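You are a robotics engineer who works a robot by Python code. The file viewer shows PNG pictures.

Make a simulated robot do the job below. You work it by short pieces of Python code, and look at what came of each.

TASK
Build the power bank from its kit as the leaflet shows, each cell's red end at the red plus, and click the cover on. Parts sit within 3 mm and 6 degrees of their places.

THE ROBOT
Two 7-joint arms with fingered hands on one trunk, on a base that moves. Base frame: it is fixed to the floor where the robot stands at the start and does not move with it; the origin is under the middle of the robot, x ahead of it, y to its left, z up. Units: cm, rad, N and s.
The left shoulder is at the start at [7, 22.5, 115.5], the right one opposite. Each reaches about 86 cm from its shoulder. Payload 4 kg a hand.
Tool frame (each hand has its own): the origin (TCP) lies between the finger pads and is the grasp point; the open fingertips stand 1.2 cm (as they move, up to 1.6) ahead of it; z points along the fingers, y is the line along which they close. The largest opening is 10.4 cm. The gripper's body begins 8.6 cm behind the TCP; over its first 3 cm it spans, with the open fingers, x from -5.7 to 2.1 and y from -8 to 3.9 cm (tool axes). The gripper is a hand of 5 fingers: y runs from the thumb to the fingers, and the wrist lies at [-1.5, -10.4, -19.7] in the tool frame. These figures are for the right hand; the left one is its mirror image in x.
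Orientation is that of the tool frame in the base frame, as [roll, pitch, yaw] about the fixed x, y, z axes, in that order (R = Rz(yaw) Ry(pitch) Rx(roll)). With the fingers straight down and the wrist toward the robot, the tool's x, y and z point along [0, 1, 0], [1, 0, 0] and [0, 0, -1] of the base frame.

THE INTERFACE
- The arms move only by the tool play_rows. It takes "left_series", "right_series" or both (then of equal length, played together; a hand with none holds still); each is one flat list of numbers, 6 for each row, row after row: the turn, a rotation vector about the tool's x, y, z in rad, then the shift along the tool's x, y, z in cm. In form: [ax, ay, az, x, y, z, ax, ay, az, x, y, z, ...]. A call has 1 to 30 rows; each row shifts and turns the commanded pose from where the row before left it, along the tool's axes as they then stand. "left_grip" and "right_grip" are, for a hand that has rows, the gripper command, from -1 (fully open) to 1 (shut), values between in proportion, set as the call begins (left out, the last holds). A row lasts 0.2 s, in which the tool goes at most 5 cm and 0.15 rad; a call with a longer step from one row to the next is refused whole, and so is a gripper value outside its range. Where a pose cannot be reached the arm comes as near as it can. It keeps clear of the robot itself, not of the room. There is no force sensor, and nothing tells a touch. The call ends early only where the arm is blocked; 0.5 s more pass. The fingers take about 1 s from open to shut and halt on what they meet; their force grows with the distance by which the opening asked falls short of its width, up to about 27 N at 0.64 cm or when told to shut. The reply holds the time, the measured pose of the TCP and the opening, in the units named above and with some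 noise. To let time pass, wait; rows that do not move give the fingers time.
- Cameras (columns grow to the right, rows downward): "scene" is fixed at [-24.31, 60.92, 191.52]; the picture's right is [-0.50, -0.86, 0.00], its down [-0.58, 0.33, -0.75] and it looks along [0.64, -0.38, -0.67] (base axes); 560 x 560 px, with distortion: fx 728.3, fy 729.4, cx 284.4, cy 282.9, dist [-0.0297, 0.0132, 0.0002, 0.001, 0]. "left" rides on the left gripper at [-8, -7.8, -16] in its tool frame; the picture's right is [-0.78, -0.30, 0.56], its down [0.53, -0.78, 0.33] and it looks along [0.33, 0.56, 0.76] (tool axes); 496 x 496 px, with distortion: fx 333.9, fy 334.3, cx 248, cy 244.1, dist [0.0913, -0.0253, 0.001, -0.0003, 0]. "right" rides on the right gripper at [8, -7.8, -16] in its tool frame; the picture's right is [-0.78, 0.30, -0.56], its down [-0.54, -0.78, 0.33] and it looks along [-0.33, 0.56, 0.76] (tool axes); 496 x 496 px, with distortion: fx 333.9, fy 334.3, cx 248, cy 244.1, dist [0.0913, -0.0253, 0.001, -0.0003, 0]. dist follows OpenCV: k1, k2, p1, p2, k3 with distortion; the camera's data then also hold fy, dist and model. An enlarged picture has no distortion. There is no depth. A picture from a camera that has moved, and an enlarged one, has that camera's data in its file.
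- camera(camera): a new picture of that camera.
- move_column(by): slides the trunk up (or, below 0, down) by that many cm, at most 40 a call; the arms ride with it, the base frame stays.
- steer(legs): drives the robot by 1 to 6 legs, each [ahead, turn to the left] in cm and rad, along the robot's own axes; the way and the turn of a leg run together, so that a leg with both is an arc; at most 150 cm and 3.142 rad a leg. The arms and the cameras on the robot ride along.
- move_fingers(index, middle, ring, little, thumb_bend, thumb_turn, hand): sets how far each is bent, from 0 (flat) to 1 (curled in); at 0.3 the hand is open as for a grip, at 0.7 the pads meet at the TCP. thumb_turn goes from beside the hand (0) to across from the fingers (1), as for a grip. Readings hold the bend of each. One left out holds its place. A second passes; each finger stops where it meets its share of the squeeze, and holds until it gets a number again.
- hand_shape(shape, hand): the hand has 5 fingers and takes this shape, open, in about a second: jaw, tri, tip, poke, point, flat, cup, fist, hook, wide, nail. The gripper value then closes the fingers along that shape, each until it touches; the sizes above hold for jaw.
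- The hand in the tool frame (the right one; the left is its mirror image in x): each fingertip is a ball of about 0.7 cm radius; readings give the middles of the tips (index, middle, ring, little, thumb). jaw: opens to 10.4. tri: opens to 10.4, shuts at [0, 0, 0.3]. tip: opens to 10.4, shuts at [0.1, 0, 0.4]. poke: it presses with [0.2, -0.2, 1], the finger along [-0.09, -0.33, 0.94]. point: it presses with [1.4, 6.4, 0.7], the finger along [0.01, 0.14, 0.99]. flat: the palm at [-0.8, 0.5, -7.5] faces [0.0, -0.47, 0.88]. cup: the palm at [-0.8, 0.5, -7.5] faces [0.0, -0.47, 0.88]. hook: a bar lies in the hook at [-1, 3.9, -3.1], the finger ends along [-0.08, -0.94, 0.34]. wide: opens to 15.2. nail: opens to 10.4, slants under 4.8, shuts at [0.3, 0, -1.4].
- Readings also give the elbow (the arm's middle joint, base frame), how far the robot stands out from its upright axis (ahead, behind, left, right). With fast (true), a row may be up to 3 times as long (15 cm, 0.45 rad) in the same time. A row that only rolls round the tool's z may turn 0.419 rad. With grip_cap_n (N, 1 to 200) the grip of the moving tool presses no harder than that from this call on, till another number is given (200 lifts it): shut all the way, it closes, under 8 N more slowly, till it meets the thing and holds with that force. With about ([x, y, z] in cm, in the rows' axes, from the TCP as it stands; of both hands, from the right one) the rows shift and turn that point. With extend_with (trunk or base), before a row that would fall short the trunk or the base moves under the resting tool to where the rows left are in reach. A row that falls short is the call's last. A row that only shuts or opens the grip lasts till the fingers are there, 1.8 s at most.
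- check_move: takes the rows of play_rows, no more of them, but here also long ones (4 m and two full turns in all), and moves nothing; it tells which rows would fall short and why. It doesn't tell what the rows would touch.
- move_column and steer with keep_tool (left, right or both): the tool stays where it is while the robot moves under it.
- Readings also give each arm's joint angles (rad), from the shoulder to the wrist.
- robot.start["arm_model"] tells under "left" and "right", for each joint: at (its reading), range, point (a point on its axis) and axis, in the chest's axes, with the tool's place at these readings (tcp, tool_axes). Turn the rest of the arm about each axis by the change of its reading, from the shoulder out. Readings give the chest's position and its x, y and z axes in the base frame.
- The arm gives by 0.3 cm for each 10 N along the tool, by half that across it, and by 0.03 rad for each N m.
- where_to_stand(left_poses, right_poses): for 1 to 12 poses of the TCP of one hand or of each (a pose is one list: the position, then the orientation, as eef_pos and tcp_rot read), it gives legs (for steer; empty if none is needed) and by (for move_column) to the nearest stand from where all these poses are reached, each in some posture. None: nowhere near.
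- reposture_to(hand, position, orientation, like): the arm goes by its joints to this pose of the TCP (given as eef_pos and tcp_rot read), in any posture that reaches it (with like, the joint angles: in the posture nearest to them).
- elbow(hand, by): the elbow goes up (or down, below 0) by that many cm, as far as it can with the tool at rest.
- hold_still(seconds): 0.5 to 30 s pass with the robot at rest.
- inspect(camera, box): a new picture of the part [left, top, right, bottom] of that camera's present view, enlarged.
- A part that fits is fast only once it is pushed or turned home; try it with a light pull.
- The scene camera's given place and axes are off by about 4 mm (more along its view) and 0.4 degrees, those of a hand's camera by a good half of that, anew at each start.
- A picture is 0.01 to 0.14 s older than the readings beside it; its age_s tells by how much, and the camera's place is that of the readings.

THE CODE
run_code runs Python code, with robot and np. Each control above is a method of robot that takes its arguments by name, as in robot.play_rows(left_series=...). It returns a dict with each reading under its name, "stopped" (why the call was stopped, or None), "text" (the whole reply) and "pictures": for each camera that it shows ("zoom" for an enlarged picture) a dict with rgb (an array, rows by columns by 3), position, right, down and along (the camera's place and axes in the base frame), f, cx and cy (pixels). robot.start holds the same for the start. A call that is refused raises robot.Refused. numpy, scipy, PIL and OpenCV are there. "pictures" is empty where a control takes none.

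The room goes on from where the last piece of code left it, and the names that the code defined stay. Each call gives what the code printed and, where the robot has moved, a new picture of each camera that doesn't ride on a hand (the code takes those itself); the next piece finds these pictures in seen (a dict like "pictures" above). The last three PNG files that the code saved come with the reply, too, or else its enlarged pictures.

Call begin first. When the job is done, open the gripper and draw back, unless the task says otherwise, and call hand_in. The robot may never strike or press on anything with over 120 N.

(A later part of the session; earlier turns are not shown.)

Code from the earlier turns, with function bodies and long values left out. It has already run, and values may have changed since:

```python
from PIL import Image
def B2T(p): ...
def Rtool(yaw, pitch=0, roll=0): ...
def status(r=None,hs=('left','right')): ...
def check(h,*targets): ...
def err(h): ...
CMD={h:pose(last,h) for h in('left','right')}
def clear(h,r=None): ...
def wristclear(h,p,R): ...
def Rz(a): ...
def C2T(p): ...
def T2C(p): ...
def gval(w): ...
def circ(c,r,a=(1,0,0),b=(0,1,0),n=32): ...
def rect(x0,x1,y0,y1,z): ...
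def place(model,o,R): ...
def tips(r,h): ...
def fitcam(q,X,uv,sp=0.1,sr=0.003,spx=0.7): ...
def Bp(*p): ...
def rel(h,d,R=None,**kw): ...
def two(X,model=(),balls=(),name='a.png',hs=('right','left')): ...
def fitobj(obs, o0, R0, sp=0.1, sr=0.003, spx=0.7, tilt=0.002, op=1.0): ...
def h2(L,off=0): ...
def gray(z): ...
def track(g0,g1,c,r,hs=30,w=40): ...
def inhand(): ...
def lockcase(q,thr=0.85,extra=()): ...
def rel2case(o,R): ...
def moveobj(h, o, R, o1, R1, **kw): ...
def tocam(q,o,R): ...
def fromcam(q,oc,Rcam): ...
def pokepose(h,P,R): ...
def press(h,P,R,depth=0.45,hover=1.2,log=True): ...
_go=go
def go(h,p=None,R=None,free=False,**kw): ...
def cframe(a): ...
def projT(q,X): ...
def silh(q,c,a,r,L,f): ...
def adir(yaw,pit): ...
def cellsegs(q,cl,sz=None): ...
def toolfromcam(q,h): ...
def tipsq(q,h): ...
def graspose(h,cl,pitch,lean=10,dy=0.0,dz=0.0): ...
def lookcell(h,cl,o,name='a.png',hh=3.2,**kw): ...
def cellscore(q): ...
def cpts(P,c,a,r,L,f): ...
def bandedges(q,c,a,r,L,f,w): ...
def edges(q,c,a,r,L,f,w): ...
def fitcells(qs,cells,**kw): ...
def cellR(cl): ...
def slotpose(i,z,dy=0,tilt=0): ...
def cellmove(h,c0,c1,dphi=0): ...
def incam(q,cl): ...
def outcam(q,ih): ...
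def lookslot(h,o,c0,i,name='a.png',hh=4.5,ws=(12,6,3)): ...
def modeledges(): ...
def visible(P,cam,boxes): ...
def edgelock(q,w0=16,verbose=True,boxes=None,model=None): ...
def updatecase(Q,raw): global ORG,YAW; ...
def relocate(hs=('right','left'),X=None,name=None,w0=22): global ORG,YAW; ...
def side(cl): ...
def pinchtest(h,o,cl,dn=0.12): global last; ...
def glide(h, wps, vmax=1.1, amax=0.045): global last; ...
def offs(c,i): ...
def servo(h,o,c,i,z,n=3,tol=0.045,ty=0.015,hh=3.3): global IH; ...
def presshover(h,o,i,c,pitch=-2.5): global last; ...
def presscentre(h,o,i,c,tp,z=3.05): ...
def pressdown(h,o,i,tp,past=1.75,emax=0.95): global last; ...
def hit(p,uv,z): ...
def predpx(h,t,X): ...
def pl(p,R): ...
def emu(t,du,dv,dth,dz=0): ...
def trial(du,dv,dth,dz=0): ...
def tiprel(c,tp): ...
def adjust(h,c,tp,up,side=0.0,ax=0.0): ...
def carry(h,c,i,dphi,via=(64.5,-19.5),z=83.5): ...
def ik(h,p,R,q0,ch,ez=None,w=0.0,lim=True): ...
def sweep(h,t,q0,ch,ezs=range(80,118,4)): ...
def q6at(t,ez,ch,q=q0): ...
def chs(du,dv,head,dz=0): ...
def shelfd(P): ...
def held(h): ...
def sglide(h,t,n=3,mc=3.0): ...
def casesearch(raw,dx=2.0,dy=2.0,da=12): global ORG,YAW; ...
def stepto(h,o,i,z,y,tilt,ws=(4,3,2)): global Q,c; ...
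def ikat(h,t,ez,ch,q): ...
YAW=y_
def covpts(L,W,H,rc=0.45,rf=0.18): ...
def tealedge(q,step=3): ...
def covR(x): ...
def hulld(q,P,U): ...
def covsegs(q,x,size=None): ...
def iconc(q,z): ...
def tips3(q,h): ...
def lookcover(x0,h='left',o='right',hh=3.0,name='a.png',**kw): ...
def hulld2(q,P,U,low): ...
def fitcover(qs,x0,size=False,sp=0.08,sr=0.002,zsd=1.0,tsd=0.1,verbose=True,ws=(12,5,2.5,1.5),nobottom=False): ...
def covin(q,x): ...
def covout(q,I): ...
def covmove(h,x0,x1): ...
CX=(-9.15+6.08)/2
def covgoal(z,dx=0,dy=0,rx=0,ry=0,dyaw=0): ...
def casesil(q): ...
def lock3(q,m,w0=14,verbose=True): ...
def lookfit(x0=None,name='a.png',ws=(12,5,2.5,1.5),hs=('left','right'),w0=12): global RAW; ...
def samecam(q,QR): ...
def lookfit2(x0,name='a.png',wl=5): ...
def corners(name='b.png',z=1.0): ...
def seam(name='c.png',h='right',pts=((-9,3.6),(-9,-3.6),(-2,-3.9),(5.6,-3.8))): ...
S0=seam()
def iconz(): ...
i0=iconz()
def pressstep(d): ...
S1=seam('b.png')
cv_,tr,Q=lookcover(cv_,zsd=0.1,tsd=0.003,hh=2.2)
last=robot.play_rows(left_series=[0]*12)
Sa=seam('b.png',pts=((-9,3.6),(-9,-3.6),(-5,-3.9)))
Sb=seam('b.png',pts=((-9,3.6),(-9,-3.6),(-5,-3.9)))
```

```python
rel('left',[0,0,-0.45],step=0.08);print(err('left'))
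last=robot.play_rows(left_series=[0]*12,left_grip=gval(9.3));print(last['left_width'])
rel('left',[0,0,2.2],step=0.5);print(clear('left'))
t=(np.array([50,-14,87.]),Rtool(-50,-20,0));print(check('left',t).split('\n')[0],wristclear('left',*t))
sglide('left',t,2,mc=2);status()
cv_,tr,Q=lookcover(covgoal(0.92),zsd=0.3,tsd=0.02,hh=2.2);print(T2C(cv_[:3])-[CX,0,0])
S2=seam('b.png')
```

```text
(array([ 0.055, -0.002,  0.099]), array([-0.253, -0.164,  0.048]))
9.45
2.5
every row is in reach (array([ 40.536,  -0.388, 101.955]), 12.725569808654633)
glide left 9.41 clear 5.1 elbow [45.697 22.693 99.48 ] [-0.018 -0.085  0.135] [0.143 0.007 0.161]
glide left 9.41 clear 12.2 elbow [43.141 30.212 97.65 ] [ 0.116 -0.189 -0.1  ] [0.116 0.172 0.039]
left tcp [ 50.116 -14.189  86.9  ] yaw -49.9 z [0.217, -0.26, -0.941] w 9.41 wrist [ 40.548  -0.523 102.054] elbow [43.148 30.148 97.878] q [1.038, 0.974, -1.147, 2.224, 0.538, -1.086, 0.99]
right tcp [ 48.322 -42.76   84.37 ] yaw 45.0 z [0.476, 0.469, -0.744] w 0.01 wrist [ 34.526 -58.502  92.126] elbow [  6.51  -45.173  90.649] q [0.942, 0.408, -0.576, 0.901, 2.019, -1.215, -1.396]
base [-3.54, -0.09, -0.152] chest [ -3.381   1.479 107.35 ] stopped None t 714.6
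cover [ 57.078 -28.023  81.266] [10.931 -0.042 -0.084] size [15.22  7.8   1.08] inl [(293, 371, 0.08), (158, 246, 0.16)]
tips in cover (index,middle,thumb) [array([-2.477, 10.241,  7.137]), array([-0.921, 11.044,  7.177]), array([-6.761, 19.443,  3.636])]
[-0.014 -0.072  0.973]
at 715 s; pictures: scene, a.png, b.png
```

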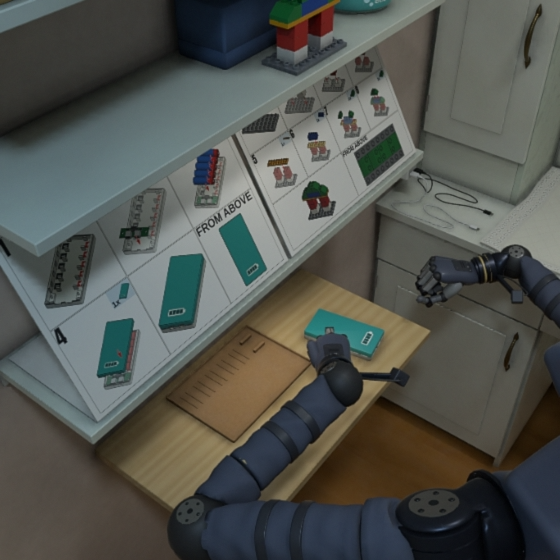

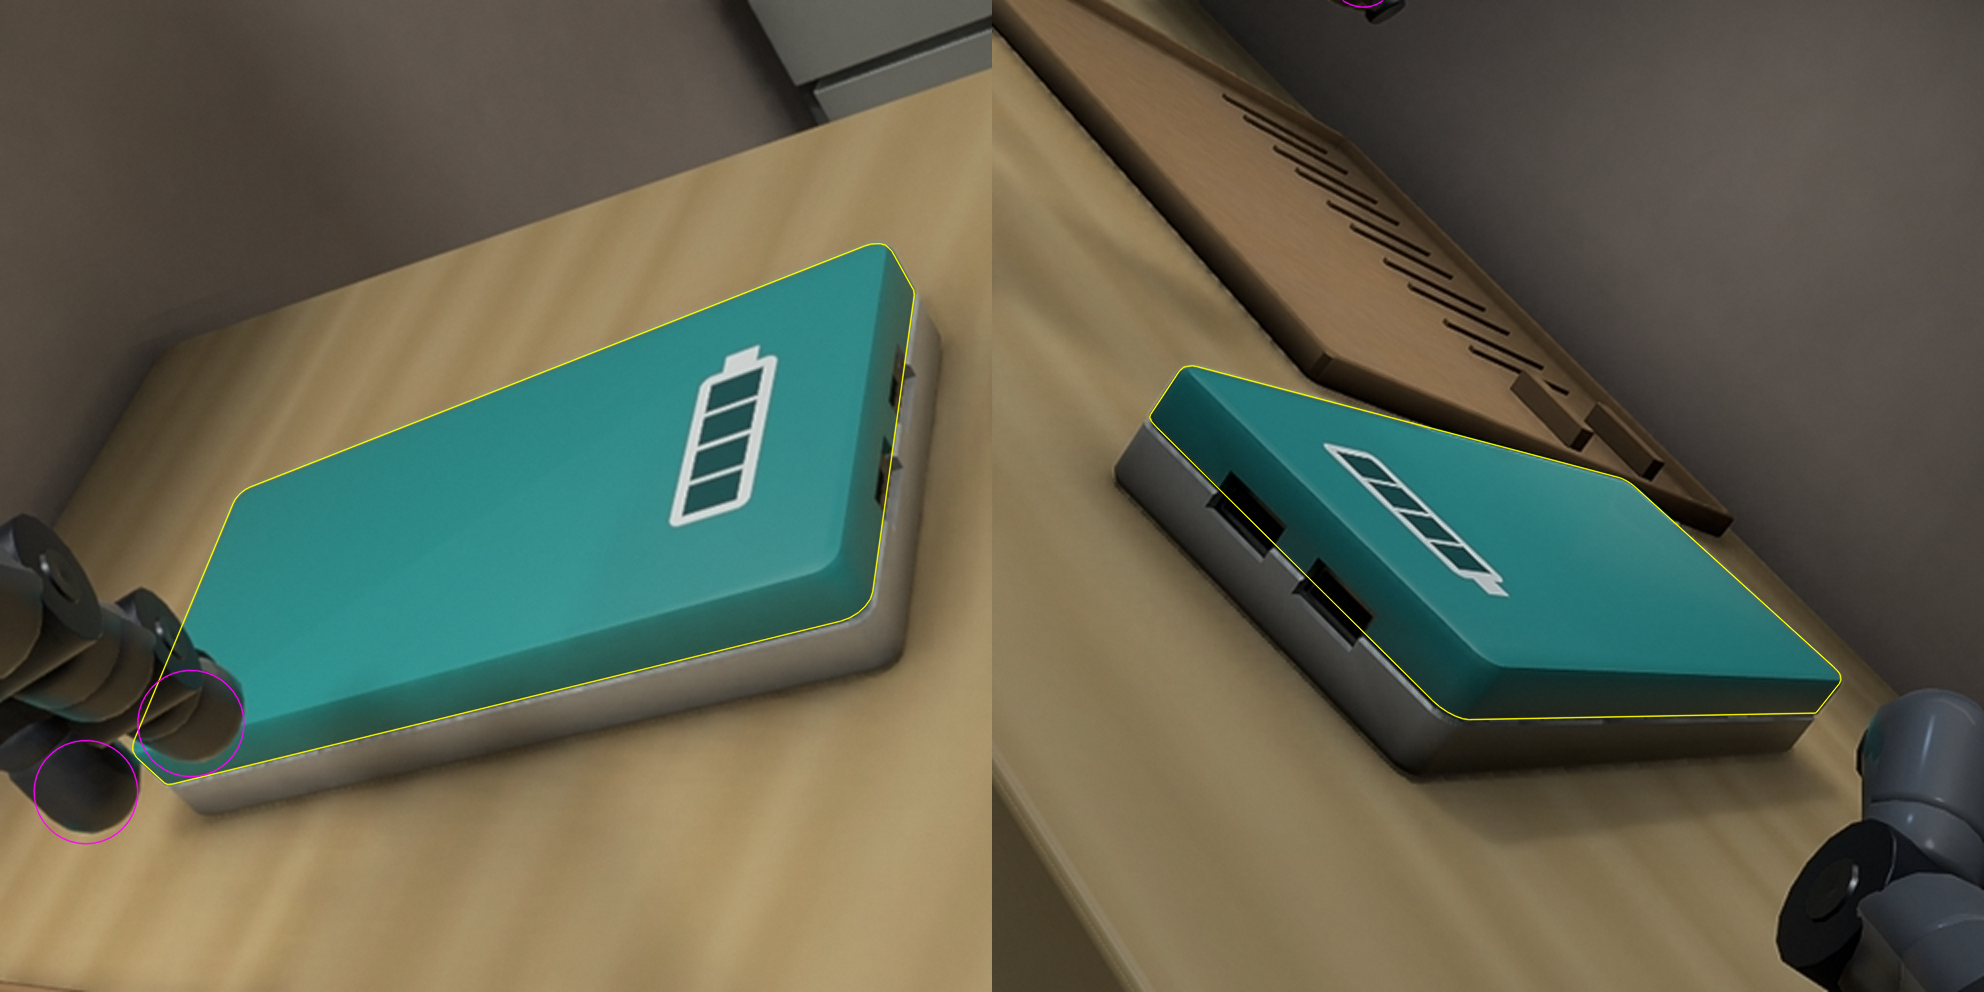

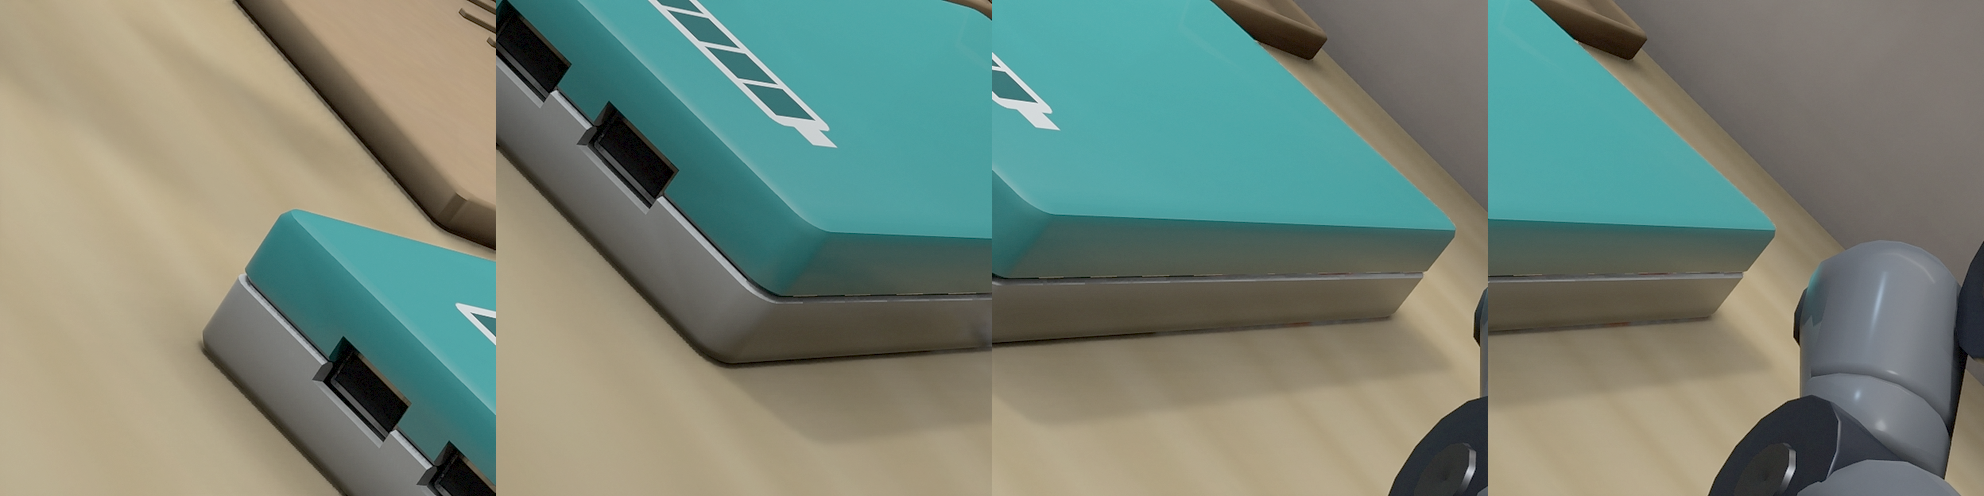

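```python
print('clear', clear('left'), clear('right'))
rel('right',[-3,0,5])
print('clear', clear('left'), clear('right'))
```

```text
(h, d, R=None, **kw)
clear 12.2 23.4
clear 12.2 23.0
at 716 s; pictures: scene
```

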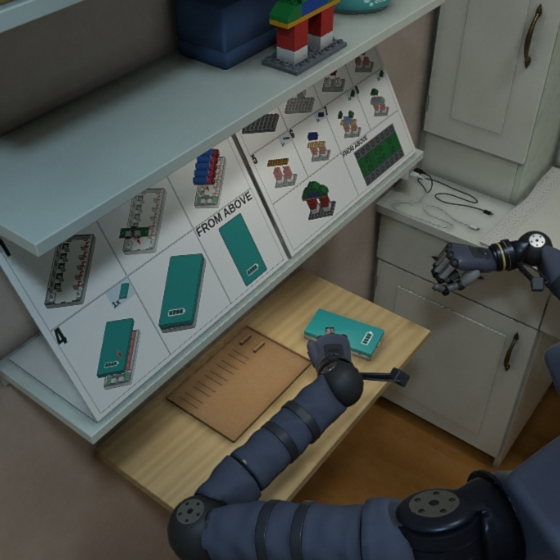

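```python
last=robot.hand_shape(shape='jaw',hand='right')
print(last['stopped'])
rel('left',[-5,4,3])
print('clear', clear('left'), clear('right'))
z=robot.inspect(camera='scene',box=[285,285,405,405])
z2=robot.inspect(camera='scene',box=[150,270,440,460])
print(z2['text'][:1500])
```

```text
None
clear 11.7 23.1
1.93 times; it has an f, cx and cy of its own
at 718 s; pictures: scene, 1551_zoom.png, 1552_zoom.png
```

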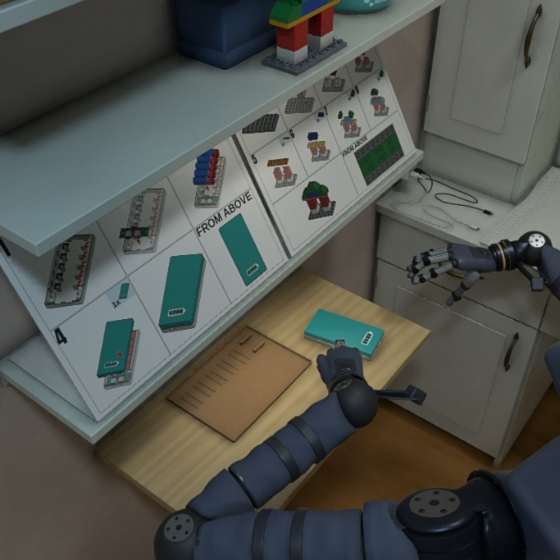

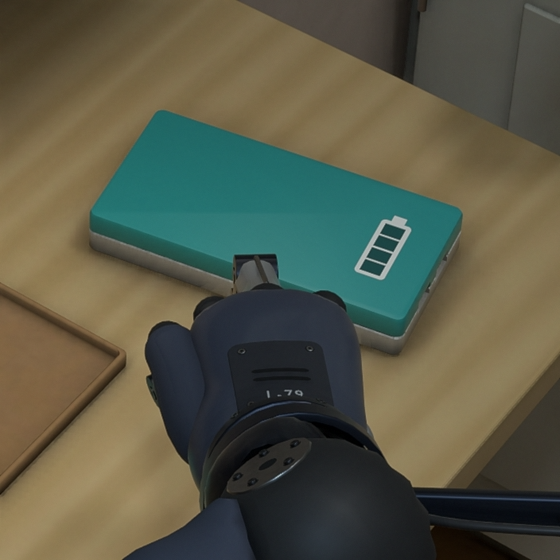

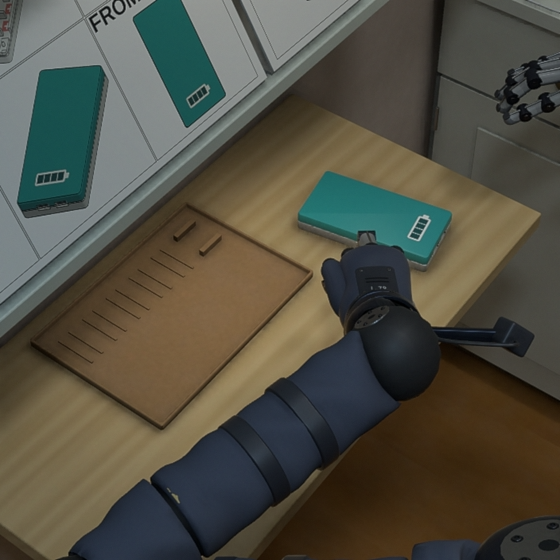

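Request:
hand_in()

```text
Handed in.
```

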